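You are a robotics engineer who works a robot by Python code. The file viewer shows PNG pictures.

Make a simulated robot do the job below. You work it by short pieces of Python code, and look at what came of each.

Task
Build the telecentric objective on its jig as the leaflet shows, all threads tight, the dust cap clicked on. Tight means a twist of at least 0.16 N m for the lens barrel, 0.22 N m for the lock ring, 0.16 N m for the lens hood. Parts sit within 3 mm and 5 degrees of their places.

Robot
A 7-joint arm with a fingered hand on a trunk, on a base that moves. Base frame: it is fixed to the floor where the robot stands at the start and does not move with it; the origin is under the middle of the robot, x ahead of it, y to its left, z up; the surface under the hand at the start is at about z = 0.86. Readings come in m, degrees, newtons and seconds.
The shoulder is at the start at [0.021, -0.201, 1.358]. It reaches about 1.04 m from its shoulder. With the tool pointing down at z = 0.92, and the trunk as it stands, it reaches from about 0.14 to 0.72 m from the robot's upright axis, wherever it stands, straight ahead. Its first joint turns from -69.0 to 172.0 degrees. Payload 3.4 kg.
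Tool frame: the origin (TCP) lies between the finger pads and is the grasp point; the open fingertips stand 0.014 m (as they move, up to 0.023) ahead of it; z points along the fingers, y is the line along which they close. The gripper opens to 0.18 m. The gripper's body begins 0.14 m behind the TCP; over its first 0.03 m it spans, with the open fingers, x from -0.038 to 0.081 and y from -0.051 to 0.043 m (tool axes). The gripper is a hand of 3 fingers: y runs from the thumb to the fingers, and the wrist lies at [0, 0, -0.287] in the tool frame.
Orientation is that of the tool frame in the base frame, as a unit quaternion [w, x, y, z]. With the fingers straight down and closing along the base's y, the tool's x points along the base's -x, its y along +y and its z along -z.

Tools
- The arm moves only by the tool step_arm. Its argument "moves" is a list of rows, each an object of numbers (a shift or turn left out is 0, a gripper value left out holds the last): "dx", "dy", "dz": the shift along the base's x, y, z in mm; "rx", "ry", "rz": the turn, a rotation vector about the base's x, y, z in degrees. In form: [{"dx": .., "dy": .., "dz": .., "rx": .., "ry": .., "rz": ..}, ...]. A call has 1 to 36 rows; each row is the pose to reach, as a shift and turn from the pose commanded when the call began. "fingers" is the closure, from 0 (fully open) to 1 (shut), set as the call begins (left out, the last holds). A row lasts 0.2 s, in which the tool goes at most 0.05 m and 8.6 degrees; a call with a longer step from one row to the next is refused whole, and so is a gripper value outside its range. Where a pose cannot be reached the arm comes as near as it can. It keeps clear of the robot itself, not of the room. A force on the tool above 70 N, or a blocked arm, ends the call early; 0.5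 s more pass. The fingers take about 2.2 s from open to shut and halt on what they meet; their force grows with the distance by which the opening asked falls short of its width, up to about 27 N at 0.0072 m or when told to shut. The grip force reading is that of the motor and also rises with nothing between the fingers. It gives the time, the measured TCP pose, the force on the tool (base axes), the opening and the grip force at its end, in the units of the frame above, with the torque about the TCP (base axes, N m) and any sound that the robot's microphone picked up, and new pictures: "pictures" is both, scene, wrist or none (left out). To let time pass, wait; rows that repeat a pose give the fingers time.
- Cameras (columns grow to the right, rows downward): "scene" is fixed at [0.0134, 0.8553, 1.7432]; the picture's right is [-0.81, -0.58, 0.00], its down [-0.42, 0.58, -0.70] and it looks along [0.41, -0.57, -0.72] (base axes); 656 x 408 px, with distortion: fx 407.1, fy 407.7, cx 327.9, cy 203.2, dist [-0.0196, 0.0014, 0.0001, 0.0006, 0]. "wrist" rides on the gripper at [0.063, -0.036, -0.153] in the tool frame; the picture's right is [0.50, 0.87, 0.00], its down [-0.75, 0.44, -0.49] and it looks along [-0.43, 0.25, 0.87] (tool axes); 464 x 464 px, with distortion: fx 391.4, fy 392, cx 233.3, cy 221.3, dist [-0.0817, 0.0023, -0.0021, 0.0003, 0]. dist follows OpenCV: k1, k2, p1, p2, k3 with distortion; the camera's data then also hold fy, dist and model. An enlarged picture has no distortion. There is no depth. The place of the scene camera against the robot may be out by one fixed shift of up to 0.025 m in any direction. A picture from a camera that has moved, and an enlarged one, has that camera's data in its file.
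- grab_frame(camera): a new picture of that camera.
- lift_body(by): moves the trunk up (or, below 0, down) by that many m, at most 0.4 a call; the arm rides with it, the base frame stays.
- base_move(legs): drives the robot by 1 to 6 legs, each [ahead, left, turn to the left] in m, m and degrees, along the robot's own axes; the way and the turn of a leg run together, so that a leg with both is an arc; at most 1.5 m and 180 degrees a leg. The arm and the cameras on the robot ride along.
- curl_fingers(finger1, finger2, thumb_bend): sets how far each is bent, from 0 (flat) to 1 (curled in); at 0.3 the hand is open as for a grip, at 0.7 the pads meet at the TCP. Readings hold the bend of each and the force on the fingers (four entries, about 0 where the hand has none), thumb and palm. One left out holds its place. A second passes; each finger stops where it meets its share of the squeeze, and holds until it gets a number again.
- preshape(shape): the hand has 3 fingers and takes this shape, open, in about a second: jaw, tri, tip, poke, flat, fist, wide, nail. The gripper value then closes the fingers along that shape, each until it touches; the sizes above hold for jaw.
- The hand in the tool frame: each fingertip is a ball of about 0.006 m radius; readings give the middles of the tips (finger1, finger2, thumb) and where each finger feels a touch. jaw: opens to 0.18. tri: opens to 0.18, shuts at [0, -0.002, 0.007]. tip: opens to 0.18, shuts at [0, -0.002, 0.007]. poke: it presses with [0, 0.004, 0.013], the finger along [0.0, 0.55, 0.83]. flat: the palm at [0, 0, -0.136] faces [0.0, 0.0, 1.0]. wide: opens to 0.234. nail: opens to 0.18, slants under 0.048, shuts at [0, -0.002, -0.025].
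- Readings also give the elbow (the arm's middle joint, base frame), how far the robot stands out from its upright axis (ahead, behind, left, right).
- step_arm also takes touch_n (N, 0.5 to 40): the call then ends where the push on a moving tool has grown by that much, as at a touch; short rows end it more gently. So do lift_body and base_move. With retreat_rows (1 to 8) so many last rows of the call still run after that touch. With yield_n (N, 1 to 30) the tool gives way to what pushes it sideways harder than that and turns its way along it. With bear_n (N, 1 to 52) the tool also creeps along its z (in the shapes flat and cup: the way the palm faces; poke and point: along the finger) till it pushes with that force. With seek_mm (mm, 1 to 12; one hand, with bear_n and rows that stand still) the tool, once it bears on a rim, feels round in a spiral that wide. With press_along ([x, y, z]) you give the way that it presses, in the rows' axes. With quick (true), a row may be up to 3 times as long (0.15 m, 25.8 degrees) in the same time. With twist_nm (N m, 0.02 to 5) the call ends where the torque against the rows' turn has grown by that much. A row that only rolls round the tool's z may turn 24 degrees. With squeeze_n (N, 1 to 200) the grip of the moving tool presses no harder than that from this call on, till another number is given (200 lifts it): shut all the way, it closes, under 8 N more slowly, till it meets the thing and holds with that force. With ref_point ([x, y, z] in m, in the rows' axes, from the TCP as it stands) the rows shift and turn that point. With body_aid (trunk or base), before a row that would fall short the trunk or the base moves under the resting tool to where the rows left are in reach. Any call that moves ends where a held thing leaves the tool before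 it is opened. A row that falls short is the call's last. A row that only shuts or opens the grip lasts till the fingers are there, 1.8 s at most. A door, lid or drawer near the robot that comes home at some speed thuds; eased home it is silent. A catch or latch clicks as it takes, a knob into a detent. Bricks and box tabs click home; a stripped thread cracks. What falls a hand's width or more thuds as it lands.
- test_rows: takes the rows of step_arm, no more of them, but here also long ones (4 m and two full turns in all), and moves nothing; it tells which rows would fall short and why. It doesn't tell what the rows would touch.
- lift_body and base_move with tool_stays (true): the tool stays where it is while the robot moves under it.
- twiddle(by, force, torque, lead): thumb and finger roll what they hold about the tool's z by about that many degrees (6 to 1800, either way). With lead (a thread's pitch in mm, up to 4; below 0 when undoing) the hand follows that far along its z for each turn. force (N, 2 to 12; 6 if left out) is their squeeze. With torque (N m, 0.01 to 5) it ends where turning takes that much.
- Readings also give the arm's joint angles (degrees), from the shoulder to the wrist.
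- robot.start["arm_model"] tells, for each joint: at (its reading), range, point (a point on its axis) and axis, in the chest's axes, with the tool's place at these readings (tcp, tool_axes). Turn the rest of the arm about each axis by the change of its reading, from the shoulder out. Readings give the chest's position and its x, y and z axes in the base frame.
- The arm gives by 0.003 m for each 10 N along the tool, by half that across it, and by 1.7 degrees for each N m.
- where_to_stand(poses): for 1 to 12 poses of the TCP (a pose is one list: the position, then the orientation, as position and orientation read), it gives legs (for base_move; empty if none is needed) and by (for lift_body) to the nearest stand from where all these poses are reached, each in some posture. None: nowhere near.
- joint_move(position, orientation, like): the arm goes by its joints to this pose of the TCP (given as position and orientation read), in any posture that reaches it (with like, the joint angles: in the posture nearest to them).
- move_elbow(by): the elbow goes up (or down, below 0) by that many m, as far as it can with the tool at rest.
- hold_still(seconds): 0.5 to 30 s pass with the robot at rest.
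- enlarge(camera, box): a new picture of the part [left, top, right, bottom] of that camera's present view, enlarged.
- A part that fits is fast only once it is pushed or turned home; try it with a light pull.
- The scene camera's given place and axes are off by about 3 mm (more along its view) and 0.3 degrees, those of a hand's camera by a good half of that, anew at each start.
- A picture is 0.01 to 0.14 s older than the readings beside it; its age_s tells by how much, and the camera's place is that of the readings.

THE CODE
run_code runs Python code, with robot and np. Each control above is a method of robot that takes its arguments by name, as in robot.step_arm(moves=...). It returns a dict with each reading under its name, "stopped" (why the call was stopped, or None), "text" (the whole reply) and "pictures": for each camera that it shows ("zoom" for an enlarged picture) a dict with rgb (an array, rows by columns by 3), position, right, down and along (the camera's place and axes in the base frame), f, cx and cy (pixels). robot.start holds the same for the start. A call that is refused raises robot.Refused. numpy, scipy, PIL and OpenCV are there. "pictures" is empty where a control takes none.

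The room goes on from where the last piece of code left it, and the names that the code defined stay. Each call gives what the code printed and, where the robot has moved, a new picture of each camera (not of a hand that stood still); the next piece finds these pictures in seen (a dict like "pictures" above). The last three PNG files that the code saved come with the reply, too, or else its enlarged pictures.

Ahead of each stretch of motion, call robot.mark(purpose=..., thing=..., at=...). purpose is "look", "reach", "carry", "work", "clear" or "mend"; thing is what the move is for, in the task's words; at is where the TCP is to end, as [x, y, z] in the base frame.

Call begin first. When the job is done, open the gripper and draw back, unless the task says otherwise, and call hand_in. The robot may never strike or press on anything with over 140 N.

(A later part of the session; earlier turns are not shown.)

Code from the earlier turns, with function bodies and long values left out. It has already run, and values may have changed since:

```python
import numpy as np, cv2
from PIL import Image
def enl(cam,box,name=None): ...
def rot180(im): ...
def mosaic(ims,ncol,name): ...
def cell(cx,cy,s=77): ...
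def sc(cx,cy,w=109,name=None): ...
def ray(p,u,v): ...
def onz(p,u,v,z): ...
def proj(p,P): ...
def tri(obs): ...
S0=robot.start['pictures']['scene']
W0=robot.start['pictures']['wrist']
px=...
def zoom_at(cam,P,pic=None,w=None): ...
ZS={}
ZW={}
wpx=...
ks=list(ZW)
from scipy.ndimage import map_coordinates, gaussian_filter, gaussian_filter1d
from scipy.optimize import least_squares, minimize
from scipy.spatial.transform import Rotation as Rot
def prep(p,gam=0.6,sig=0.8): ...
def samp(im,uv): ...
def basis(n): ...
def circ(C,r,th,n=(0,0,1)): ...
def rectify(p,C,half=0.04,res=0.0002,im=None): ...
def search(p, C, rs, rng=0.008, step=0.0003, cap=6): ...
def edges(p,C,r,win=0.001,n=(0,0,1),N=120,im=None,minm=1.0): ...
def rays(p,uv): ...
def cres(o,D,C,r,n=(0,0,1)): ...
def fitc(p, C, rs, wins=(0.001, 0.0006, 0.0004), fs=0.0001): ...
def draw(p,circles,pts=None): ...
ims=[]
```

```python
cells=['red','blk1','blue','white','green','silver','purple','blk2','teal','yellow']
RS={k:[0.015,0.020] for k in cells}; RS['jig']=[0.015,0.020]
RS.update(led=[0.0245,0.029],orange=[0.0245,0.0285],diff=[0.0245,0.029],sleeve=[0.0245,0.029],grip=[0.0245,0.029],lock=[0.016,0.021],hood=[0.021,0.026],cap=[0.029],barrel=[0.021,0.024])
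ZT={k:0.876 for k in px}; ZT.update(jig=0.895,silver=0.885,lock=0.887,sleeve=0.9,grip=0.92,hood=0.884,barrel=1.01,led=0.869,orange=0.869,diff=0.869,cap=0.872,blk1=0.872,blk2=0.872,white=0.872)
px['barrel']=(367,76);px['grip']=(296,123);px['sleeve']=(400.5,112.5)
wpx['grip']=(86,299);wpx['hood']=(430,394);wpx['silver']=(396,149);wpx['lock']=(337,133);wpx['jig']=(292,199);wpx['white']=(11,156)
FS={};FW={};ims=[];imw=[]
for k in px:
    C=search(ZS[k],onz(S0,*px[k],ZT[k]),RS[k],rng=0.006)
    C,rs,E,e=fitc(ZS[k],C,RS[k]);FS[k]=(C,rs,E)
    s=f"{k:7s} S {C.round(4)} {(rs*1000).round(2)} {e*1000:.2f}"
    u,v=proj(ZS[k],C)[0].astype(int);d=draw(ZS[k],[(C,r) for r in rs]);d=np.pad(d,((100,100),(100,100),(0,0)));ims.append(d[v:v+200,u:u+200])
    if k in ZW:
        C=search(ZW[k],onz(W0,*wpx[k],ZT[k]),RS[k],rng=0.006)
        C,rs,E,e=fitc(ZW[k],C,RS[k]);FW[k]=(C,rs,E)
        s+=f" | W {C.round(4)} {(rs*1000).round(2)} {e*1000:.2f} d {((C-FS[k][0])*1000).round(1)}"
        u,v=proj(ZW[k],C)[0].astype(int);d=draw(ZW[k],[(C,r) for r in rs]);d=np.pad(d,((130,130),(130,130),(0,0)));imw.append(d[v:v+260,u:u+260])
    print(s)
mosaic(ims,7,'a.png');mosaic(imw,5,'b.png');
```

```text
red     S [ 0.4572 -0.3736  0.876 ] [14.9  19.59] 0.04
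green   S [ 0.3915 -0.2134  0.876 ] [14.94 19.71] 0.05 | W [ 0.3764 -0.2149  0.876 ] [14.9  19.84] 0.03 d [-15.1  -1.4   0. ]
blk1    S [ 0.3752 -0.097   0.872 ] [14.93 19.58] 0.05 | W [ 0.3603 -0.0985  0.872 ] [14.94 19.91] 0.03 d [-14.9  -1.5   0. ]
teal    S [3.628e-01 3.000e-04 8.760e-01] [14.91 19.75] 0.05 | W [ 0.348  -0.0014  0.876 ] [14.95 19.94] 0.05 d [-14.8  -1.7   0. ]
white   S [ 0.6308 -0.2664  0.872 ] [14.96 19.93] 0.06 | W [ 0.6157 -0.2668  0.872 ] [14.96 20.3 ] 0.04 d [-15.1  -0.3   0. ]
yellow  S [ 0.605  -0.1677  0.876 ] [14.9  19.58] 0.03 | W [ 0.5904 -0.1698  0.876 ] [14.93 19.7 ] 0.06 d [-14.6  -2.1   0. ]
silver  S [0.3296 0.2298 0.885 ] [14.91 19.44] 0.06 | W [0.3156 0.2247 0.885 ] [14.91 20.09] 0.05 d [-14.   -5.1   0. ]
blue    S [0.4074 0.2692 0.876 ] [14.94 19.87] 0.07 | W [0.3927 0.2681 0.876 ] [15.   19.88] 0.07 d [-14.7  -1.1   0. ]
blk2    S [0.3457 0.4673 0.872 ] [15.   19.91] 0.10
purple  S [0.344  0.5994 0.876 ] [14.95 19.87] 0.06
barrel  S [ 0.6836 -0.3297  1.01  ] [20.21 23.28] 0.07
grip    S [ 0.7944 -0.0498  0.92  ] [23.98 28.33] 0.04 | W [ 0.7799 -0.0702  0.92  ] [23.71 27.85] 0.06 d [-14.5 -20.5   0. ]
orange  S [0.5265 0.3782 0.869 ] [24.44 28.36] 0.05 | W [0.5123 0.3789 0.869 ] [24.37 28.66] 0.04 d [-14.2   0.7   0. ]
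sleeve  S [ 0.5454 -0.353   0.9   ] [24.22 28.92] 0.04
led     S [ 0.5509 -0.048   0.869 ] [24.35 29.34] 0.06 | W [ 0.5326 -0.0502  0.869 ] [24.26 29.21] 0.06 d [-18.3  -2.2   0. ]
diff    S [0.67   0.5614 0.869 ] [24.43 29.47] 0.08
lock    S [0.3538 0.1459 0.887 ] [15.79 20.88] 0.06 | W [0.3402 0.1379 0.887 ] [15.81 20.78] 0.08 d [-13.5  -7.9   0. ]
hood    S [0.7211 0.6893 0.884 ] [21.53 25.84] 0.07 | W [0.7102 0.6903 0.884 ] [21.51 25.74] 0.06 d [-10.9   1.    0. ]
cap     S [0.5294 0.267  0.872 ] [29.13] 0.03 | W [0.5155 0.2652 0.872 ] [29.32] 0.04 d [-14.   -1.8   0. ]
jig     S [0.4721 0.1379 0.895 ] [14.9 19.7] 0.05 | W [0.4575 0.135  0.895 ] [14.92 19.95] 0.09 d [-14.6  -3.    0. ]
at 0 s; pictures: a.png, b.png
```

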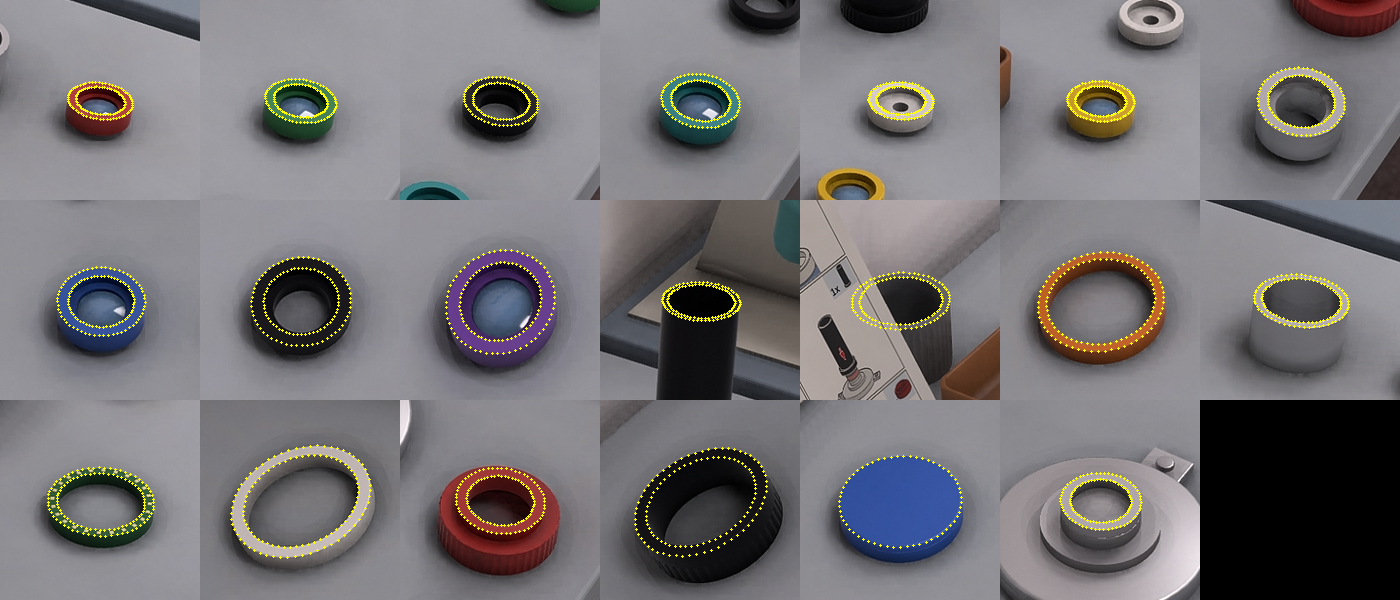

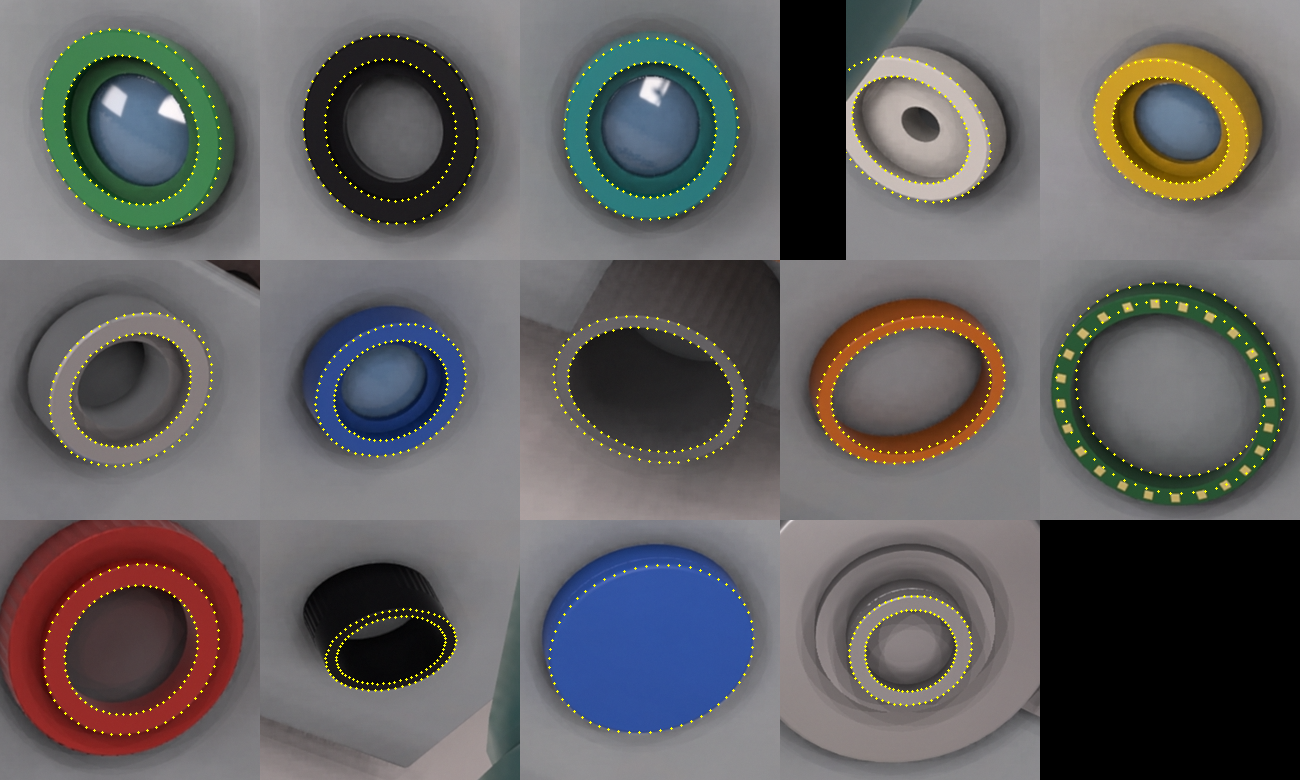

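```python
SH=np.array([-0.0148,-0.0015,0.0])
def shifted(p,sh=None):
    q=dict(p);q['position']=np.array(p['position'])+(SH if sh is None else sh);return q
for k in FW:
    if k=='led':continue
    X,e=tri([(shifted(ZS[k]),*proj(ZS[k],FS[k][0])[0]),(ZW[k],*proj(ZW[k],FW[k][0])[0])])
    print(k,X.round(4),round(e[0]*1000,2), (FW[k][1]*(1.4253-X[2])/(1.4253-FW[k][0][2])*1000).round(2))
def side_profile(p,C,r,dzs):
    im=prep(p);o=np.array(p['position']);a0=np.arctan2(o[1]-C[1],o[0]-C[0])
    th=a0+np.linspace(-0.9,0.9,40);out=[]
    for dz in dzs:
        P=np.stack([C[0]+r*np.cos(th),C[1]+r*np.sin(th),np.full(40,C[2]-dz)],1)
        out.append(samp(im,proj(p,P)))
    return np.array(out)
from scipy.signal import find_peaks
RO={k:0.020 for k in cells};RO.update(jig=0.02,led=0.0295,orange=0.0288,diff=0.0295,sleeve=0.029,grip=0.029,lock=0.021,hood=0.026,cap=0.0295,barrel=0.024)
for k in px:
    dzs=np.arange(0.002,0.2 if k=='barrel' else 0.07 if k in('grip','sleeve') else 0.035,0.0002)
    V=side_profile(ZS[k],FS[k][0],RO[k],dzs)
    G=np.median(np.linalg.norm(np.gradient(V,axis=0),axis=-1),axis=1)
    pk,_=find_peaks(G,height=1.0,prominence=0.7)
    print(k,[(round(dzs[i]*1000,1),round(G[i],1)) for i in pk])
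Image.fromarray((255*(ZS['barrel']['rgb']/255)**0.5).astype(np.uint8)).resize((1312,816),Image.LANCZOS).save('a.png')
```

```text
green [ 0.3765 -0.2148  0.8761] 0.18 [14.9  19.84]
blk1 [ 0.3603 -0.0985  0.872 ] 0.1 [14.95 19.91]
teal [ 0.3481 -0.0013  0.8758] 0.08 [14.96 19.95]
white [ 0.6151 -0.2664  0.8732] 0.08 [14.93 20.26]
yellow [ 0.5907 -0.17    0.8754] 0.02 [14.95 19.72]
silver [0.3158 0.2263 0.8822] 0.03 [14.99 20.19]
blue [0.3926 0.2679 0.8763] 0.05 [14.99 19.87]
grip [ 0.7962 -0.0702  0.9031] 0.42 [24.5  28.78]
orange [0.5112 0.3775 0.8705] 0.36 [24.3  28.58]
lock [0.341  0.14   0.8817] 0.12 [15.96 20.98]
hood [0.7076 0.6878 0.8848] 1.55 [21.48 25.7 ]
cap [0.5152 0.2653 0.8717] 0.35 [29.34]
jig [0.458  0.1355 0.8938] 0.04 [14.96 19.99]
red [(np.float64(11.6), np.float64(3.7)), (np.float64(16.0), np.float64(5.6))]
green [(np.float64(15.0), np.float64(6.1))]
blk1 [(np.float64(7.2), np.float64(5.8)), (np.float64(11.4), np.float64(7.3))]
teal [(np.float64(11.4), np.float64(3.8)), (np.float64(15.4), np.float64(4.8))]
white [(np.float64(9.4), np.float64(10.8)), (np.float64(13.4), np.float64(6.9))]
yellow [(np.float64(11.6), np.float64(6.8)), (np.float64(15.2), np.float64(6.4))]
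silver [(np.float64(17.4), np.float64(10.5)), (np.float64(21.2), np.float64(4.8))]
blue [(np.float64(11.4), np.float64(3.0)), (np.float64(15.0), np.float64(5.2))]
blk2 [(np.float64(7.0), np.float64(5.6)), (np.float64(11.2), np.float64(4.0))]
purple [(np.float64(11.6), np.float64(2.3)), (np.float64(16.6), np.float64(2.4))]
barrel [(np.float64(109.2), np.float64(1.2)), (np.float64(116.0), np.float64(6.1)), (np.float64(127.6), np.float64(21.2)), (np.float64(168.6), np.float64(1.2)), (np.float64(169.6), np.float64(2.1)), (np.float64(174.6), np.float64(1.5)), (np.float64(182.0), np.float64(1.6))]
grip [(np.float64(42.4), np.float64(2.5)), (np.float64(45.4), np.float64(1.3))]
orange [(np.float64(9.0), np.float64(9.2))]
sleeve [(np.float64(32.0), np.float64(1.7)), (np.float64(34.2), np.float64(3.2))]
led [(np.float64(8.4), np.float64(13.8)), (np.float64(12.0), np.float64(2.9))]
diff [(np.float64(9.0), np.float64(3.2)), (np.float64(12.0), np.float64(2.3))]
lock [(np.float64(5.6), np.float64(4.7)), (np.float64(8.8), np.float64(2.6)), (np.float64(14.8), np.float64(5.2)), (np.float64(30.0), np.float64(9.3))]
hood [(np.float64(19.0), np.float64(2.1)), (np.float64(20.8), np.float64(20.1))]
cap [(np.float64(4.2), np.float64(2.5)), (np.float64(10.8), np.float64(8.8)), (np.float64(14.2), np.float64(2.4))]
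jig [(np.float64(7.0), np.float64(2.9)), (np.float64(14.2), np.float64(4.9)), (np.float64(24.8), np.float64(6.4)), (np.float64(30.8), np.float64(6.7))]
at 0 s; pictures: a.png
```

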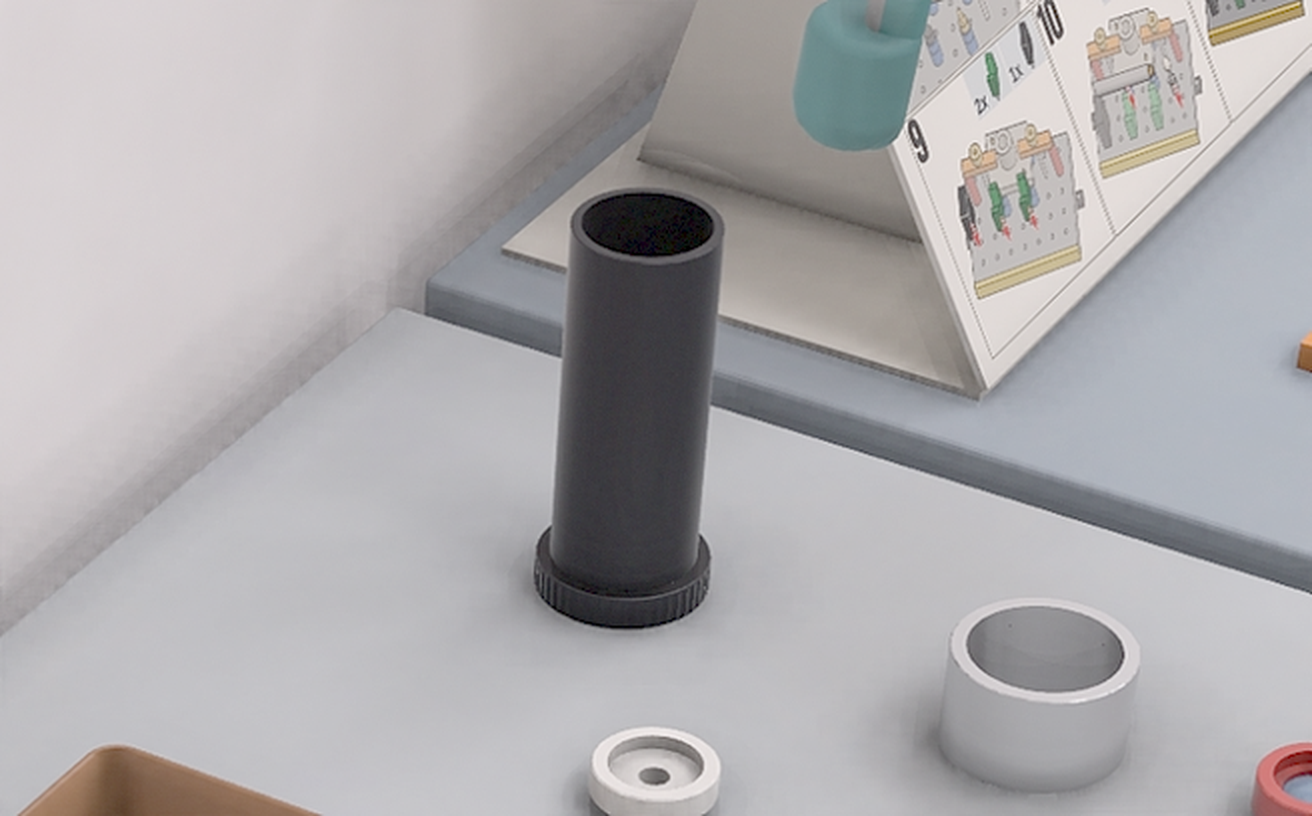

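```python
z=enl('scene',[350,0,500,94]);a=z['rgb']
z=enl('scene',[380,20,489,88]);b=z['rgb']
mosaic([a,b],2,'a.png')
mosaic([enl('wrist',[0,20,120,140])['rgb'],enl('wrist',[344,20,464,140])['rgb'],enl('wrist',[172,315,292,435])['rgb']],3,'b.png')
ZT.update(barrel=0.987,grip=0.903,sleeve=0.8945,lock=0.8817,silver=0.882,jig=0.894,white=0.874,hood=0.881,orange=0.8695)
POS={}
for k in px:
    ps=shifted(ZS[k]);POS[k]=onz(ps,*proj(ZS[k],FS[k][0])[0],ZT[k])
    print(k,POS[k].round(4),(FS[k][1]*(1.7432-ZT[k])/(1.7432-FS[k][0][2])*1000).round(2))
print(onz(shifted(S0),86,305,0.86),onz(shifted(S0),467,121,0.86),onz(shifted(S0),345,84,0.86),onz(shifted(S0),275,400,0.86))
print('leaflet',onz(shifted(S0),231,257,0.86),onz(shifted(S0),319,172,0.86),onz(shifted(S0),180,227,0.86))
print(tri([(shifted(S0),165,164),(W0,393,445)]),tri([(shifted(S0),272,86),(W0,137,430)]))
```

```text
red [ 0.4424 -0.3751  0.876 ] [14.9  19.59]
green [ 0.3767 -0.2149  0.876 ] [14.94 19.71]
blk1 [ 0.3604 -0.0985  0.872 ] [14.93 19.58]
teal [ 0.3481 -0.0011  0.876 ] [14.91 19.75]
white [ 0.6146 -0.2654  0.874 ] [14.92 19.89]
yellow [ 0.5903 -0.1692  0.876 ] [14.9  19.58]
silver [0.3159 0.2261 0.882 ] [14.97 19.5 ]
blue [0.3927 0.2677 0.876 ] [14.94 19.87]
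blk2 [0.3309 0.4658 0.872 ] [15.   19.91]
purple [0.3292 0.598  0.876 ] [14.95 19.87]
barrel [ 0.6899 -0.3684  0.987 ] [20.85 24.01]
grip [ 0.7957 -0.0699  0.903 ] [24.48 28.92]
orange [0.5114 0.377  0.8695] [24.43 28.34]
sleeve [ 0.5342 -0.3624  0.8945] [24.37 29.11]
led [ 0.5362 -0.0495  0.869 ] [24.35 29.34]
diff [0.6552 0.5599 0.869 ] [24.43 29.47]
lock [0.3411 0.14   0.8817] [15.89 21.01]
hood [0.7087 0.6873 0.881 ] [21.6  25.93]
cap [0.5146 0.2655 0.872 ] [29.13]
jig [0.4579 0.1356 0.894 ] [14.92 19.72]
[0.77983156 0.78252931 0.86      ] [ 0.32411572 -0.50508473  0.86      ] [ 0.85142407 -0.46258739  0.86      ] [0.25852295 0.67876396 0.86      ]
leaflet [0.59411291 0.46937561 0.86      ] [0.60618575 0.05486336 0.86      ] [0.78992428 0.47879964 0.86      ]
(array([0.71497152, 0.47986192, 1.09346168]), [np.float64(0.037280236623815376), np.float64(0.0372802366238155)]) (array([0.76754717, 0.06382573, 1.12137175]), [np.float64(0.001054636065711858), np.float64(0.001054636065712265)])
at 0 s; pictures: a.png, b.png
```

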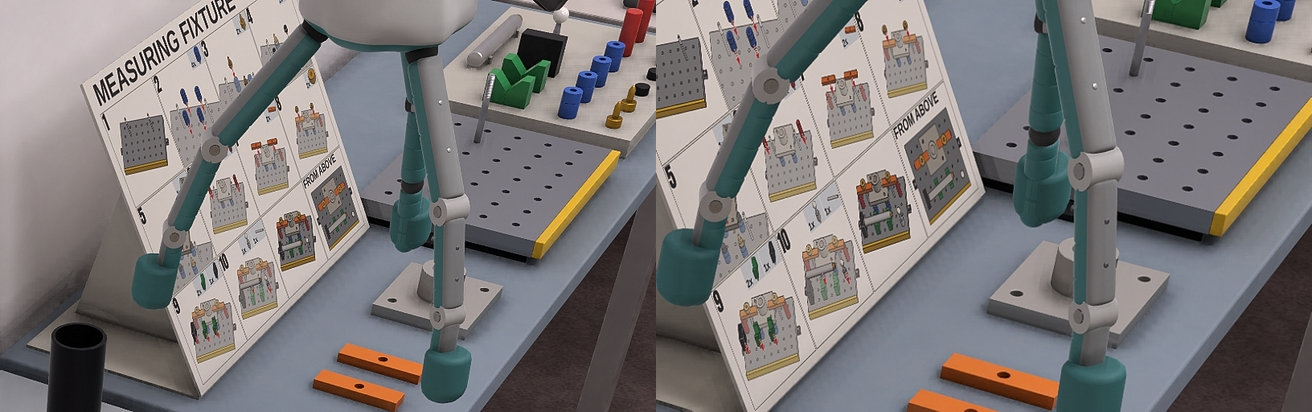

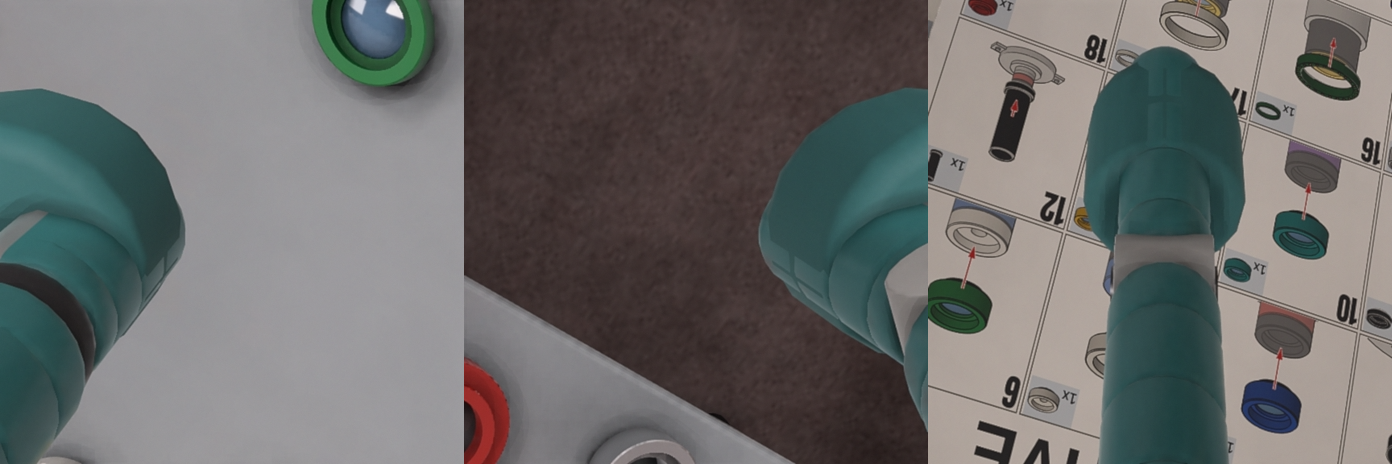

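```python
def quat_R(q): return Rot.from_quat([q[1],q[2],q[3],q[0]])
RD=quat_R([0,0,1,0])
def Ryaw(psi): return Rot.from_euler('z',psi,degrees=True)*RD
def qwxyz(R): q=R.as_quat();return [float(q[3]),float(q[0]),float(q[1]),float(q[2])]
p0=np.array(robot.start['position'])
def trow(P,psi,b=(0,0)):
    d=(np.array(P)-[b[0],b[1],0]-p0)*1000
    return dict(dx=d[0],dy=d[1],dz=d[2],rz=psi)
r=robot.test_rows(moves=[trow(POS['red']+[0,0,0.05],60),trow(POS['red'],60),trow(POS['jig']+[0,0,0.1],60),trow(POS['purple'],60)])
print(r)
for ks in (['red','white','purple','blk2','silver','jig','barrel','grip','orange','sleeve','lock'],['diff','hood','jig','lock','cap'],['red','purple','barrel','grip','diff','jig']):
    print(robot.where_to_stand(poses=[list(map(float,POS[k]))+qwxyz(Ryaw(60)) for k in ks])['text'])
```

```text
{'stopped': None, 'text': 'would fall short: row 4 (row 4: joint 2 at its end (1 is at the shoulder); short by 0.285 m and 0.0 degrees; no clear posture reaches the last pose from here; it does with the base 0.0 m ahead and 0.3 to the left; with body_aid the robot looks for a place from which the rows are in reach)\nfingertips at the last pose, as now bent (base frame): [[0.246, 0.552, 0.87], [0.329, 0.696, 0.87], [0.412, 0.552, 0.87]]', 'would fall short': 'row 4 (row 4: joint 2 at its end (1 is at the shoulder); short by 0.285 m and 0.0 degrees; no clear posture reaches the last pose from here; it does with the base 0.0 m ahead and 0.3 to the left; with body_aid the robot looks for a place from which the rows are in reach)', 'fingertips at the last pose, as now bent (base frame)': [[0.246, 0.552, 0.87], [0.329, 0.696, 0.87], [0.412, 0.552, 0.87]], 'pictures': {}}
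legs: [[0.15, 0.225, 0.0], [0.0, 0.0, 15.0]]
by: 0.0
legs: [[0.075, 0.3, 0.0], [0.0, 0.0, 90.0]]
by: 0.0
legs: [[0.15, 0.225, 0.0], [0.0, 0.0, 30.0]]
by: 0.0
at 0 s; pictures: scene, wrist
```

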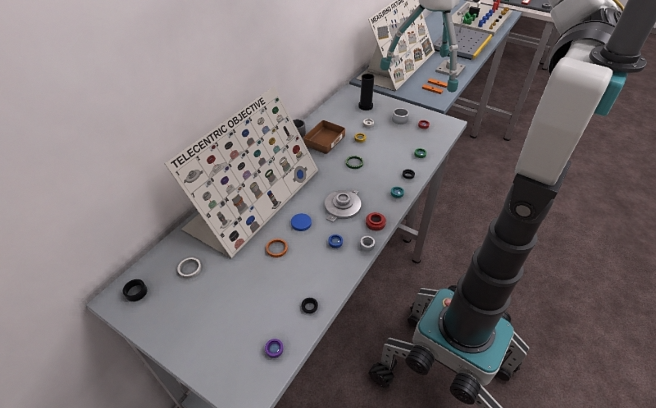

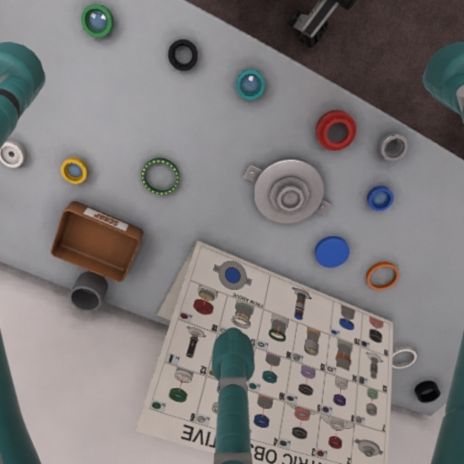

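```python
import time,re
def trow(P,psi,b=(0,0,0)):
    Q=Rot.from_euler('z',-b[2],degrees=True).apply(np.array(P)-[b[0],b[1],0])
    d=(Q-p0)*1000
    return dict(dx=d[0],dy=d[1],dz=d[2],rz=psi-b[2])
def tst(k,psi,b):
    J=POS['jig'];P=POS[k]
    rows=[trow([J[0],J[1],1.05],psi,b),trow([P[0],P[1],max(P[2]+0.06,0.96) if k!='barrel' else 1.13],psi,b),trow(P,psi,b)]
    r=robot.test_rows(moves=rows)
    s=r.get('would fall short')
    return s
t=time.time()
for b in [(0.10,0.25,0),(0.12,0.25,20),(0.12,0.22,30),(0.1,0.3,20)]:
    for psi in (60,):
        print(b,psi)
        for k in ['red','white','silver','purple','blk2','barrel','grip','sleeve','diff','lock','hood']:
            s=tst(k,psi,b)
            print('   ',k,(s or '')[:150])
print(time.time()-t)
```

```text
(0.1, 0.25, 0) 60
    red 
    white 
    silver 
    purple row 2, 3 (row 2: joint 2 at its end (1 is at the shoulder); short by 0.03 m and 0.0 degrees; no clear posture reaches the last pose from here; it does
    blk2 
    barrel 
    grip 
    sleeve 
    diff row 2, 3 (row 2: joint 2 at its end (1 is at the shoulder); short by 0.033 m and 0.0 degrees; the last pose is in reach with the trunk moved by -0.3 m
    lock 
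    hood row 2, 3 (row 2: joint 2 at its end (1 is at the shoulder); short by 0.17 m and 0.0 degrees; no clear posture reaches the last pose from here; it does
(0.12, 0.25, 20) 60
    red 
    white 
    silver row 2 (row 2: joint 3, 4 at its end (1 is at the shoulder); short by 0.071 m and 2.0 degrees; another posture of the arm reaches the last pose; with b
    purple 
    blk2 
    barrel 
    grip 
    sleeve 
    diff 
    lock row 2, 3 (row 2: joint 3, 4 at its end (1 is at the shoulder); short by 0.097 m and 0.0 degrees; the last pose is in reach with the trunk moved by 0.0
    hood row 2, 3 (row 2: joint 2, 4 at its end (1 is at the shoulder); short by 0.061 m and 0.0 degrees; the last pose is in reach with the trunk moved by -0.
(0.12, 0.22, 30) 60
    red row 2 (row 2: joint 4 at its end (1 is at the shoulder); short by 0.484 m and 0.0 degrees; another posture of the arm reaches the last pose; with body
    white 
    silver row 2, 3 (row 2: joint 4 at its end (1 is at the shoulder); short by 0.175 m and 0.0 degrees; another posture of the arm reaches the last pose; with b
    purple 
    blk2 
    barrel 
    grip 
    sleeve 
    diff 
    lock row 2, 3 (row 2: joint 4 at its end (1 is at the shoulder); short by 0.136 m and 0.0 degrees; the last pose is in reach with the trunk moved by 0.05 m
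    hood row 2, 3 (row 2: joint 4 at its end (1 is at the shoulder); short by 0.052 m and 0.0 degrees; the last pose is in reach with the trunk moved by -0.25 
(0.1, 0.3, 20) 60
    red 
    white 
    silver row 2, 3 (row 2: joint 4 at its end (1 is at the shoulder); short by 0.12 m and 0.0 degrees; another posture of the arm reaches the last pose; with bo
    purple 
    blk2 
    barrel 
    grip 
    sleeve 
    diff 
    lock row 2, 3 (row 2: joint 4 at its end (1 is at the shoulder); short by 0.087 m and 0.0 degrees; the last pose is in reach with the trunk moved by 0.05 m
    hood row 2, 3 (row 2: joint 4 at its end (1 is at the shoulder); short by 0.038 m and 0.0 degrees; the last pose is in reach with the trunk moved by -0.2 m
15.249083042144775
at 0 s; pictures: scene, wrist
```

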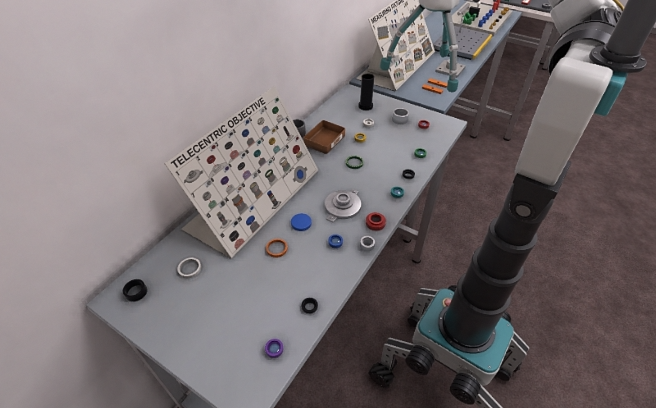

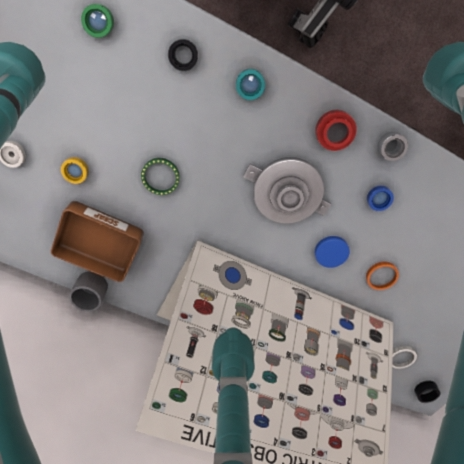

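```python
AM=robot.start['arm_model']
A_at=np.array(AM['at']);A_pt=np.array(AM['point']);A_ax=np.array(AM['axis']);A_ax/=np.linalg.norm(A_ax,axis=1)[:,None];A_rg=np.array(AM['range'])
def fk(q):
    R=np.eye(3);t=np.zeros(3);pts=[]
    for i in range(7):
        pts.append(R@A_pt[i]+t)
        Ri=Rot.from_rotvec(A_ax[i]*np.radians(q[i]-A_at[i])).as_matrix()
        t=R@(A_pt[i]-Ri@A_pt[i])+t;R=R@Ri
    return R@np.array(AM['tcp'])+t,R@np.array(AM['tool_axes']).T,pts
for j4 in (2,20,40,60,90,114,130,144):
    q=A_at.copy();q[3]=j4;P,R,pts=fk(q);W=P-R[:,2]*0.287
    print(j4,np.linalg.norm(W-A_pt[1]).round(3))
def tst2(k,psi,b,full=False):
    J=POS['jig'];P=POS[k]
    zj={'barrel':1.16,'grip':1.08}.get(k,1.05)
    rows=[trow([J[0],J[1],1.05],psi,b),trow([P[0],P[1],max(P[2]+0.06,0.96) if k!='barrel' else 1.08],psi,b),trow(P,psi,b),trow([P[0],P[1],1.0],psi,b),trow([J[0],J[1],zj],psi,b),trow([J[0],J[1],0.95],psi,b)]
    r=robot.test_rows(moves=rows)
    return r.get('would fall short')
for b,ks in [((0,0,0),['red','blk1','blue','white','green','silver','teal','yellow','blk2']),((0.03,0.30,5),['red','white','silver','purple','blk2','teal','yellow']),((0.10,0.25,5),['purple','blk2','teal','barrel','grip','orange','diff','lock']),((0.12,0.12,0),['barrel','grip','orange','sleeve','led','lock']),((0.07,0.58,0),['diff','lock','hood','cap'])]:
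    print(b)
    for k in ks:
        print('   ',k,(tst2(k,60,b) or '')[:150])
```

```text
2 0.743
20 0.733
40 0.7
60 0.646
90 0.53
114 0.411
130 0.322
144 0.239
(0, 0, 0)
    red 
    blk1 
    blue 
    white 
    green 
    silver 
    teal 
    yellow 
    blk2 row 2, 3, 4, 5 (row 2: joint 2 at its end (1 is at the shoulder); short by 0.144 m and 0.0 degrees; another posture of the arm reaches the last pose; 
(0.03, 0.3, 5)
    red 
    white 
    silver 
    purple 
    blk2 
    teal 
    yellow 
(0.1, 0.25, 5)
    purple row 4 (row 4: joint 2 at its end (1 is at the shoulder); short by 0.009 m and 0.0 degrees; another posture of the arm reaches the last pose; with body
    blk2 
    teal 
    barrel 
    grip 
    orange 
    diff row 2, 3, 4 (row 2: joint 2 at its end (1 is at the shoulder); short by 0.006 m and 0.0 degrees; another posture of the arm reaches the last pose; wit
    lock 
(0.12, 0.12, 0)
    barrel 
    grip 
    orange 
    sleeve 
    led 
    lock 
(0.07, 0.58, 0)
    diff 
    lock 
    hood 
    cap
at 0 s; pictures: scene, wrist
```

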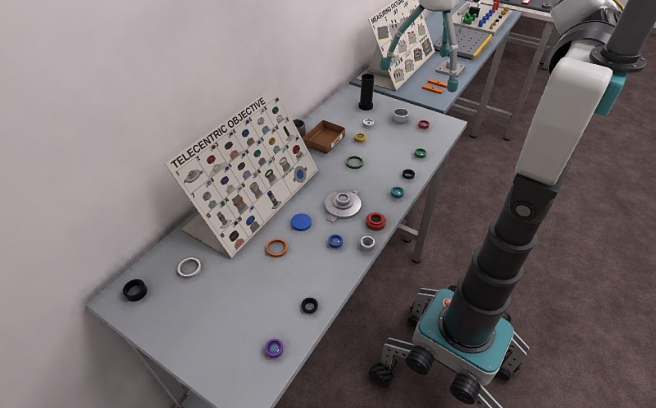

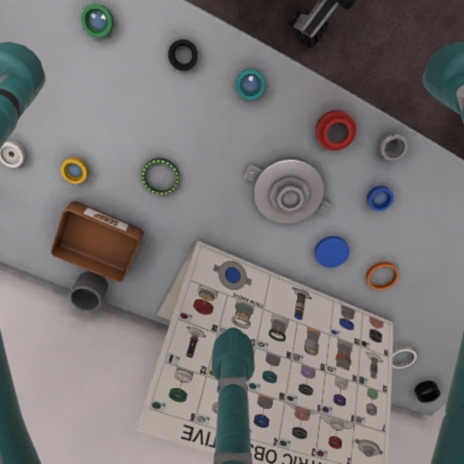

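```python
LAST=dict(robot.start)
CMD={'p':np.array(LAST['position']),'R':quat_R(LAST['orientation'])}
def pose(r=None):
    r=r or LAST; return np.array(r['position']),quat_R(r['orientation'])
def yaw_of(R):
    M=(R*RD.inv()).as_matrix(); return np.degrees(np.arctan2(M[1,0],M[0,0]))
def tilt_of(R):
    z=R.as_matrix()[:,2]; return np.degrees(z[:2])
def tips_tool(r=None):
    r=r or LAST; return np.array(r['fingertips'])
def show(r=None):
    r=r or LAST;p,R=pose(r)
    print('t',r['t'],'stop',r['stopped'],'p',p,'cmd',CMD['p'].round(4),'yaw %.1f'%yaw_of(R),'tilt',tilt_of(R).round(2),'F',r['wrist_force'],'T',r['torque'],'w',r['gripper_width'],'g',r['grasp_force'])
    print('   q',r['joint angles'],'tips',r['fingertips'],'ff',r['finger forces'])
    ex={k:v for k,v in r.items() if k not in robot.start and k!='pictures'}
    if ex: print('   ',ex)
def smooth_path(pts,rad=0.04):
    pts=[np.array(p,float) for p in pts];out=[pts[0]]
    for i in range(1,len(pts)-1):
        a,b,c=pts[i-1],pts[i],pts[i+1]
        la,lc=np.linalg.norm(b-a),np.linalg.norm(c-b)
        ra=min(rad,la*(0.6 if i==1 else 0.5));rc=min(rad,lc*(0.6 if i==len(pts)-2 else 0.5))
        s=b+(a-b)/max(la,1e-9)*ra;e=b+(c-b)/max(lc,1e-9)*rc
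        for t in np.linspace(0,1,12): out.append((1-t)**2*s+2*t*(1-t)*b+t*t*e)
    out.append(pts[-1]);return np.array(out)
def plan(way,dyaw=0.0,tilt=None,v=0.042,acc=0.014,rad=0.05,w=7.5,turn=(0.0,1.0),v_end=0.004):
    P=smooth_path([CMD['p']]+list(way),rad)
    s=np.r_[0,np.cumsum(np.linalg.norm(np.diff(P,axis=0),axis=1))];L=s[-1]
    n=1
    def steps(n):
        i=np.arange(n);return np.minimum(np.minimum(acc*(i+0.7),v_end+acc*0.7*(n-1-i)),v)
    while True:
        st=steps(n)
        if st.sum()>=L:
            u=np.cumsum(st)/st.sum()
            f=np.clip((u-turn[0])/(turn[1]-turn[0]),0,1)
            if np.abs(np.diff(np.r_[0,f])*dyaw).max()<=w: break
        n+=1
    Q=np.stack([np.interp(u*L,s,P[:,j]) for j in range(3)],1) if L>1e-9 else np.tile(P[0],(n,1))
    rows=[]
    for q,ff in zip(Q,f):
        d=(q-CMD['p'])*1000
        Rr=Rot.from_euler('z',dyaw*ff,degrees=True)
        if tilt is not None: Rr=Rot.from_rotvec(np.radians(np.r_[tilt,0])*ff)*Rr
        rv=Rr.as_rotvec(degrees=True)
        rows.append(dict(dx=float(d[0]),dy=float(d[1]),dz=float(d[2]),rx=float(rv[0]),ry=float(rv[1]),rz=float(rv[2])))
    return rows
LOG=[]
def run(rows,**kw):
    global LAST
    kw={k:v for k,v in kw.items() if v is not None}
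    r=robot.step_arm(moves=rows,**kw);LAST=r;LOG.append({k:v for k,v in r.items() if k!='pictures'})
    e=rows[-1]
    if r['stopped'] or kw.get('bear_n') or kw.get('yield_n'):
        p,R=pose(r);CMD['p']=p;CMD['R']=R
    else:
        CMD['p']=CMD['p']+np.array([e.get('dx',0),e.get('dy',0),e.get('dz',0)])/1000
        CMD['R']=Rot.from_rotvec([e.get('rx',0),e.get('ry',0),e.get('rz',0)],degrees=True)*CMD['R']
    show(r);return r
def go(way,yaw=None,fingers=None,test=True,kw={},**pk):
    dy=0 if yaw is None else (yaw-yaw_of(CMD['R'])+180)%360-180
    rows=plan(way,dy,**pk)
    if test:
        t=robot.test_rows(moves=rows)
        if t.get('would fall short'): raise RuntimeError(t['text'])
    return run(rows,fingers=fingers,**kw)
def mark(purpose,thing,at): robot.mark(purpose=purpose,thing=thing,at=[float(round(a,4)) for a in at])
P=POS['red'];T=np.array([P[0],P[1],0.915])
mark('reach','red lens cell',[P[0],P[1],0.88])
r=go([[P[0]-0.005,P[1]+0.015,1.0],T],yaw=60,fingers=0.66,rad=0.1,turn=(0,0.85))
print(r['text'])
```

```text
t 4.4 stop None p [ 0.4411 -0.3729  0.9162] cmd [ 0.4424 -0.3751  0.915 ] yaw 59.9 tilt [ 0.02 -0.26] F [0.7, -0.1, -0.2] T [-0.01, 0.03, -0.01] w 0.0599 g 0.1
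   q [92.2, 71.0, -115.7, 100.0, -94.2, 66.5, 59.9] tips [[0.031, 0.0183, 0.0073], [-0.0315, 0.0179, 0.0068], [0.0008, -0.0376, 0.0069]] ff [0.0, 0.0, 0.0, 0.1, 0.1, 0.0]
    {"joints allow a turn about the tool's z of": [110.0, -230.0]}
t: 4.4
position: [0.4411, -0.3729, 0.9162]
orientation: [-0.001, -0.499, 0.866, -0.002]
wrist_force: [0.7, -0.1, -0.2]
torque: [-0.01, 0.03, -0.01]
gripper_width: 0.0599
grasp_force: 0.1
shape: jaw
bend: [0.57, 0.57, 0.57]
finger forces: [0.0, 0.0, 0.0, 0.1, 0.1, 0.0]
fingertips: [[0.031, 0.0183, 0.0073], [-0.0315, 0.0179, 0.0068], [0.0008, -0.0376, 0.0069]]
joint angles: [92.2, 71.0, -115.7, 100.0, -94.2, 66.5, 59.9]
elbow: [0.1727, -0.5528, 1.3484]
joints allow a turn about the tool's z of: [110.0, -230.0]
trunk travel left (down, up): [-0.463, 0.079]
robot x, y, heading: [0.0021, 0.0005, 0.2]
stands out: [0.53, 0.256, 0.239, 0.638]
chest position: [0.0043, -0.0077, 1.3586]
chest axes: [[1.0, 0.0, -0.0053], [0.0, 1.0, 0.0057], [0.0053, -0.0057, 1.0]]
at 4 s; pictures: scene, wrist
```

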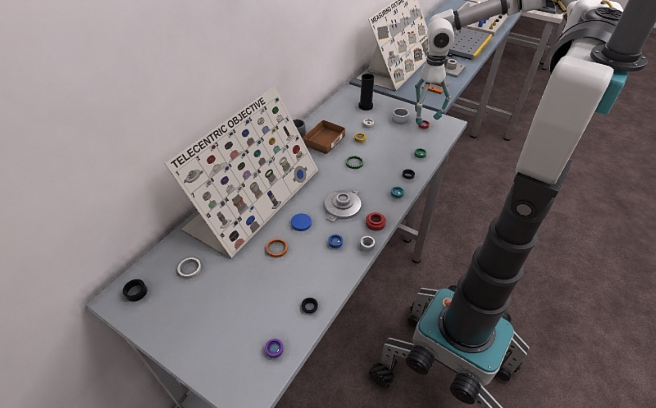

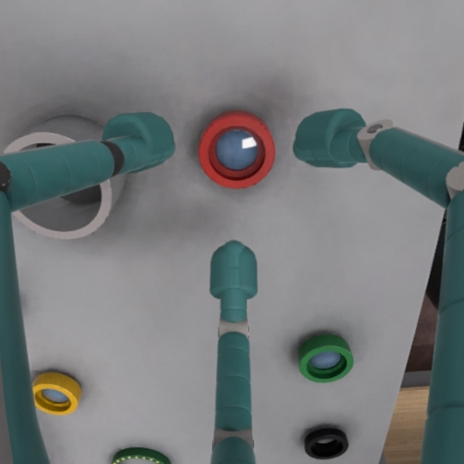

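```python
g=robot.grab_frame(camera='wrist');print(g['text']);W1=g['pictures']['wrist'];print({k:v for k,v in W1.items() if k!='rgb'})
def meas(cam,C,rs,rng=0.005,pic=None,w=None,sh=None):
    C=np.array(C,float)
    pic=pic or robot.grab_frame(camera=cam)['pictures'][cam]
    if cam=='scene':
        z=shifted(zoom_at('scene',C-SH,pic,w))
    else:
        d=(C-pic['position'])@pic['along']
        w=w or int(np.clip(2*(max(rs)+rng+0.002)/d*391*1.05,77,300))
        z=zoom_at('wrist',C,pic,w)
    C1=search(z,C,rs,rng=rng)
    C2,r2,E,e=fitc(z,C1,rs)
    return dict(C=C2,rs=r2,E=E,e=e,z=z)
M1={}
for k in ['red','green','yellow','blk1']:
    m=meas('wrist',POS[k],RS[k],pic=W1);M1[k]=m
    print(k,m['C'].round(4),(m['rs']*1000).round(2),round(m['e']*1000,2),((m['C']-POS[k])*1000).round(1))
    if k in FW: print('    tri',tri([(m['z'],*proj(m['z'],m['C'])[0]),(ZW[k],*proj(ZW[k],FW[k][0])[0])]))
mosaic([draw(m['z'],[(m['C'],r) for r in m['rs']]) for m in M1.values()],2,'a.png');
```

```text
taken
{'position': array([ 0.4433, -0.4459,  1.0698]), 'right': array([-1.    ,  0.0033, -0.0011]), 'down': array([0.0023, 0.8728, 0.4879]), 'along': array([ 0.0025,  0.4879, -0.8728]), 'f': 391.4, 'cx': 233.3, 'cy': 221.3, 'fy': 392.0, 'dist': array([-0.0817,  0.0023, -0.0021,  0.0003,  0.    ]), 'model': 'radial', 'age_s': 0.04}
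red [ 0.442  -0.3776  0.876 ] [14.92 19.85] 0.07 [-0.5 -2.5  0. ]
green [ 0.3764 -0.2175  0.876 ] [14.52 19.99] 0.09 [-0.3 -2.5  0. ]
    tri (array([ 0.37621516, -0.21542388,  0.87444342]), [np.float64(0.00044173347146183825), np.float64(0.00044173347146184936)])
yellow [ 0.5896 -0.1734  0.876 ] [15.6 20. ] 0.08 [-0.6 -4.1  0. ]
    tri (array([ 0.59144674, -0.17021924,  0.8738338 ]), [np.float64(0.00015204503233241413), np.float64(0.0001520450323325833)])
blk1 [ 0.3601 -0.1     0.872 ] [14.98 19.42] 0.04 [-0.4 -1.5  0. ]
    tri (array([ 0.36002987, -0.09867206,  0.87136433]), [np.float64(0.0003236571614290372), np.float64(0.0003236571614290641)])
at 4 s; pictures: a.png
```

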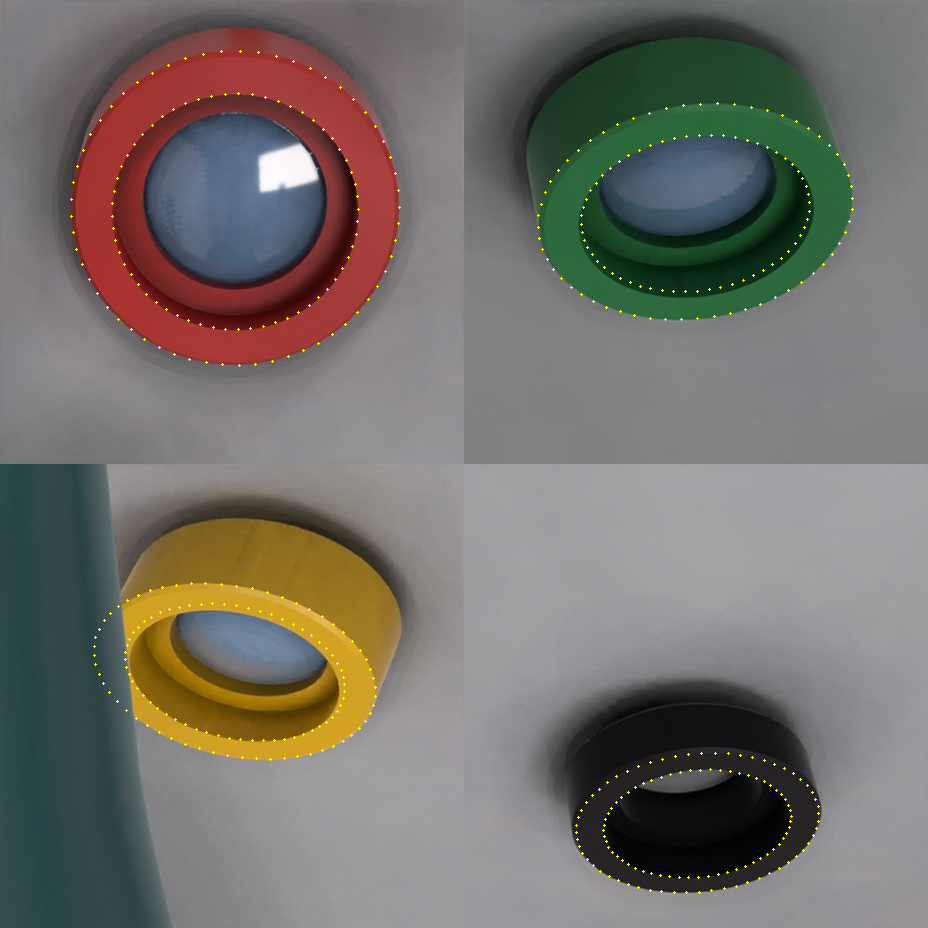

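```python
def rel(T): return CMD['p']+np.array(T)-pose()[0]
T=np.array([0.442,-0.3768,0.8755])
mark('reach','red lens cell',T)
r=go([rel([T[0],T[1],0.895]),rel(T)],rad=0.01,test=False,kw=dict(pictures='none'))
```

```text
t 5.6 stop None p [ 0.4439 -0.375   0.8746] cmd [ 0.4433 -0.379   0.8743] yaw 59.9 tilt [ 0.02 -0.26] F [0.3, -0.7, 1.0] T [0.06, 0.0, -0.01] w 0.0599 g 0.1
   q [87.6, 68.9, -116.3, 96.4, -95.2, 61.7, 59.3] tips [[0.031, 0.0183, 0.0073], [-0.0315, 0.0179, 0.0068], [0.0008, -0.0376, 0.0069]] ff [0.1, 0.5, 0.0, 0.1, 0.2, 0.1]
    {'touch': [None, [-0.0316, 0.0179, 0.0132], None], "joints allow a turn about the tool's z of": [110.0, -230.0]}
at 6 s; pictures: scene, wrist
```

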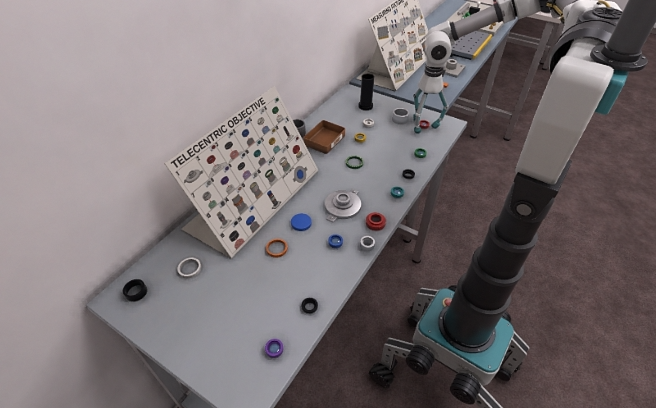

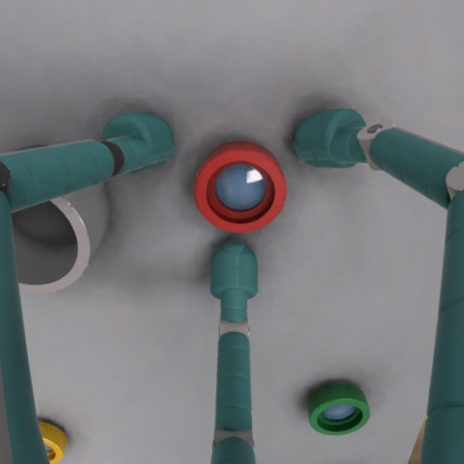

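```python
def to_tool(P,r=None):
    p,R=pose(r);return R.inv().apply(np.array(P)-p)
W2=robot.grab_frame(camera='wrist')['pictures']['wrist'];print(W2['position'],W2['along'],to_tool(W2['position']))
M2={}
for k in ['red','green']:
    m=meas('wrist',POS[k],RS[k],pic=W2);M2[k]=m
    print(k,m['C'].round(4),(m['rs']*1000).round(2),round(m['e']*1000,2),((m['C']-POS[k])*1000).round(1),to_tool(m['C']).round(4))
    print('    tri',tri([(m['z'],*proj(m['z'],m['C'])[0]),(M1[k]['z'],*proj(M1[k]['z'],M1[k]['C'])[0])]))
for r in [robot.start]+LOG:
    P,R,_=fk(r['joint angles']);ca=np.array(r['chest axes']).T
    print((np.array(r['chest position'])+ca@P).round(4),r['position'],r['chest position'],r['robot x, y, heading'])
mosaic([draw(m['z'],[(m['C'],r) for r in m['rs']]) for m in M2.values()]+[sc(425,118)[:,100:564]],3,'a.png');
```

```text
[ 0.4453 -0.4508  1.0284] [ 0.0021  0.4901 -0.8716] [ 0.06545117 -0.03960252 -0.15345952]
red [ 0.4426 -0.3788  0.876 ] [14.88 19.74] 0.08 [ 0.2 -3.7  0. ] [ 0.0039 -0.0008 -0.0014]
    tri (array([ 0.44218089, -0.37387278,  0.86558286]), [np.float64(0.0002714041665246535), np.float64(0.00027140416652461906)])
green [ 0.3768 -0.2179  0.876 ] [15.01 19.46] 0.04 [ 0.1 -3.   0. ] [-0.1023  0.1368 -0.0021]
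    tri (array([ 0.37598098, -0.21559477,  0.87446312]), [np.float64(0.00016637239248177012), np.float64(0.00016637239248181072)])
[ 0.3327 -0.0309  1.2716] [0.335, -0.0355, 1.2706] [0.0038, -0.0045, 1.3567] [0.0021, 0.0005, 0.2]
[ 0.4404 -0.3695  0.9184] [0.4411, -0.3729, 0.9162] [0.0043, -0.0077, 1.3586] [0.0021, 0.0005, 0.2]
[ 0.4423 -0.3743  0.8777] [0.4439, -0.375, 0.8746] [0.0043, -0.0077, 1.3586] [0.0021, 0.0005, 0.2]
at 6 s; pictures: a.png
```

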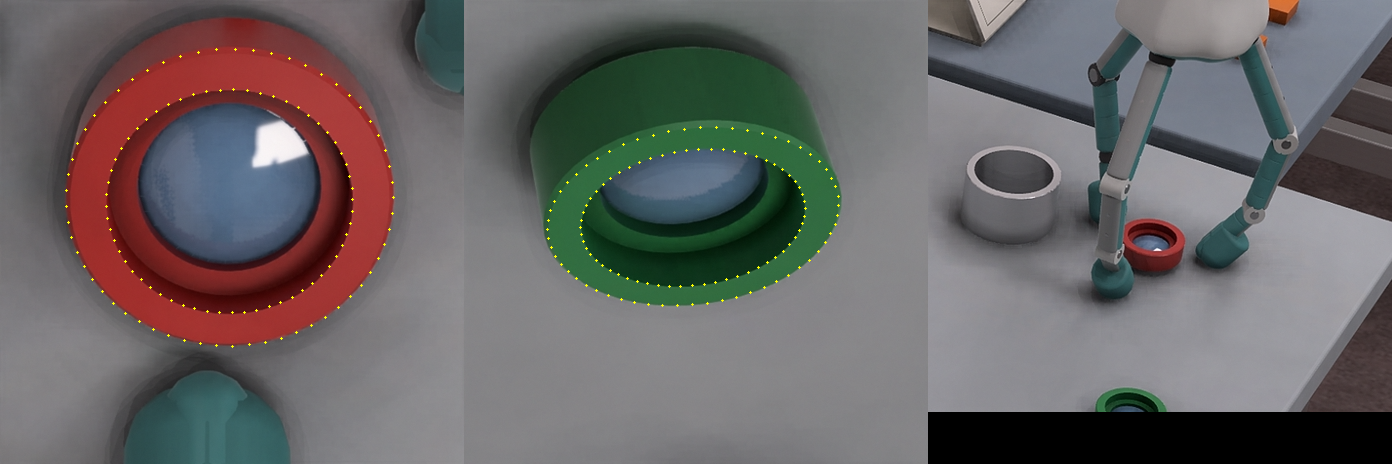

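```python
r=robot.hold_still(seconds=0.5);LAST=r;show(r)
W3=robot.grab_frame(camera='wrist')['pictures']['wrist'];print(W3['position'],W3['along'],to_tool(W3['position']))
for rr,W in ((robot.start,W0),(LOG[0],W1),(r,W3)):
    p,R=pose(rr);print(to_tool(W['position'],rr).round(4),R.inv().apply(W['along']).round(4),R.inv().apply(W['right']).round(4))
m=meas('wrist',POS['red'],RS['red'],pic=W3);print(m['C'],m['rs'],to_tool(m['C']))
```

```text
t 6.1 stop None p [ 0.4435 -0.3745  0.875 ] cmd [ 0.4433 -0.379   0.8743] yaw 59.9 tilt [ 0.02 -0.26] F [0.7, 0.5, 1.3] T [0.03, -0.03, 0.0] w 0.0595 g 0.2
   q [87.6, 69.0, -116.3, 96.5, -95.1, 61.7, 59.3] tips [[0.031, 0.0183, 0.0073], [-0.0315, 0.0179, 0.0068], [0.0008, -0.0376, 0.0069]] ff [0.1, 1.6, 0.0, 0.0, 0.0, 0.0]
    {'mean force': [-0.23, -0.34, 1.33], 'touch': [None, [-0.0314, 0.0198, 0.015], None]}
[ 0.4436 -0.4504  1.0292] [ 5.000e-04  4.910e-01 -8.711e-01] [ 0.06619111 -0.03852893 -0.15385941]
[ 0.0608 -0.0366 -0.1546] [-0.4273  0.2482  0.8693] [ 0.5006  0.8657 -0.0011]
[ 0.0626 -0.0389 -0.1533] [-0.4266  0.2447  0.8706] [4.986e-01 8.668e-01 8.000e-04]
[ 0.0662 -0.0385 -0.1539] [-0.4283  0.2479  0.8689] [ 5.005e-01  8.657e-01 -4.000e-04]
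[ 0.44115088 -0.37851091  0.876     ] [0.01492877 0.01981566] [ 4.65185356e-03  1.85620858e-05 -9.82695529e-04]
at 6 s; pictures: scene, wrist, 164_zoom.png
```

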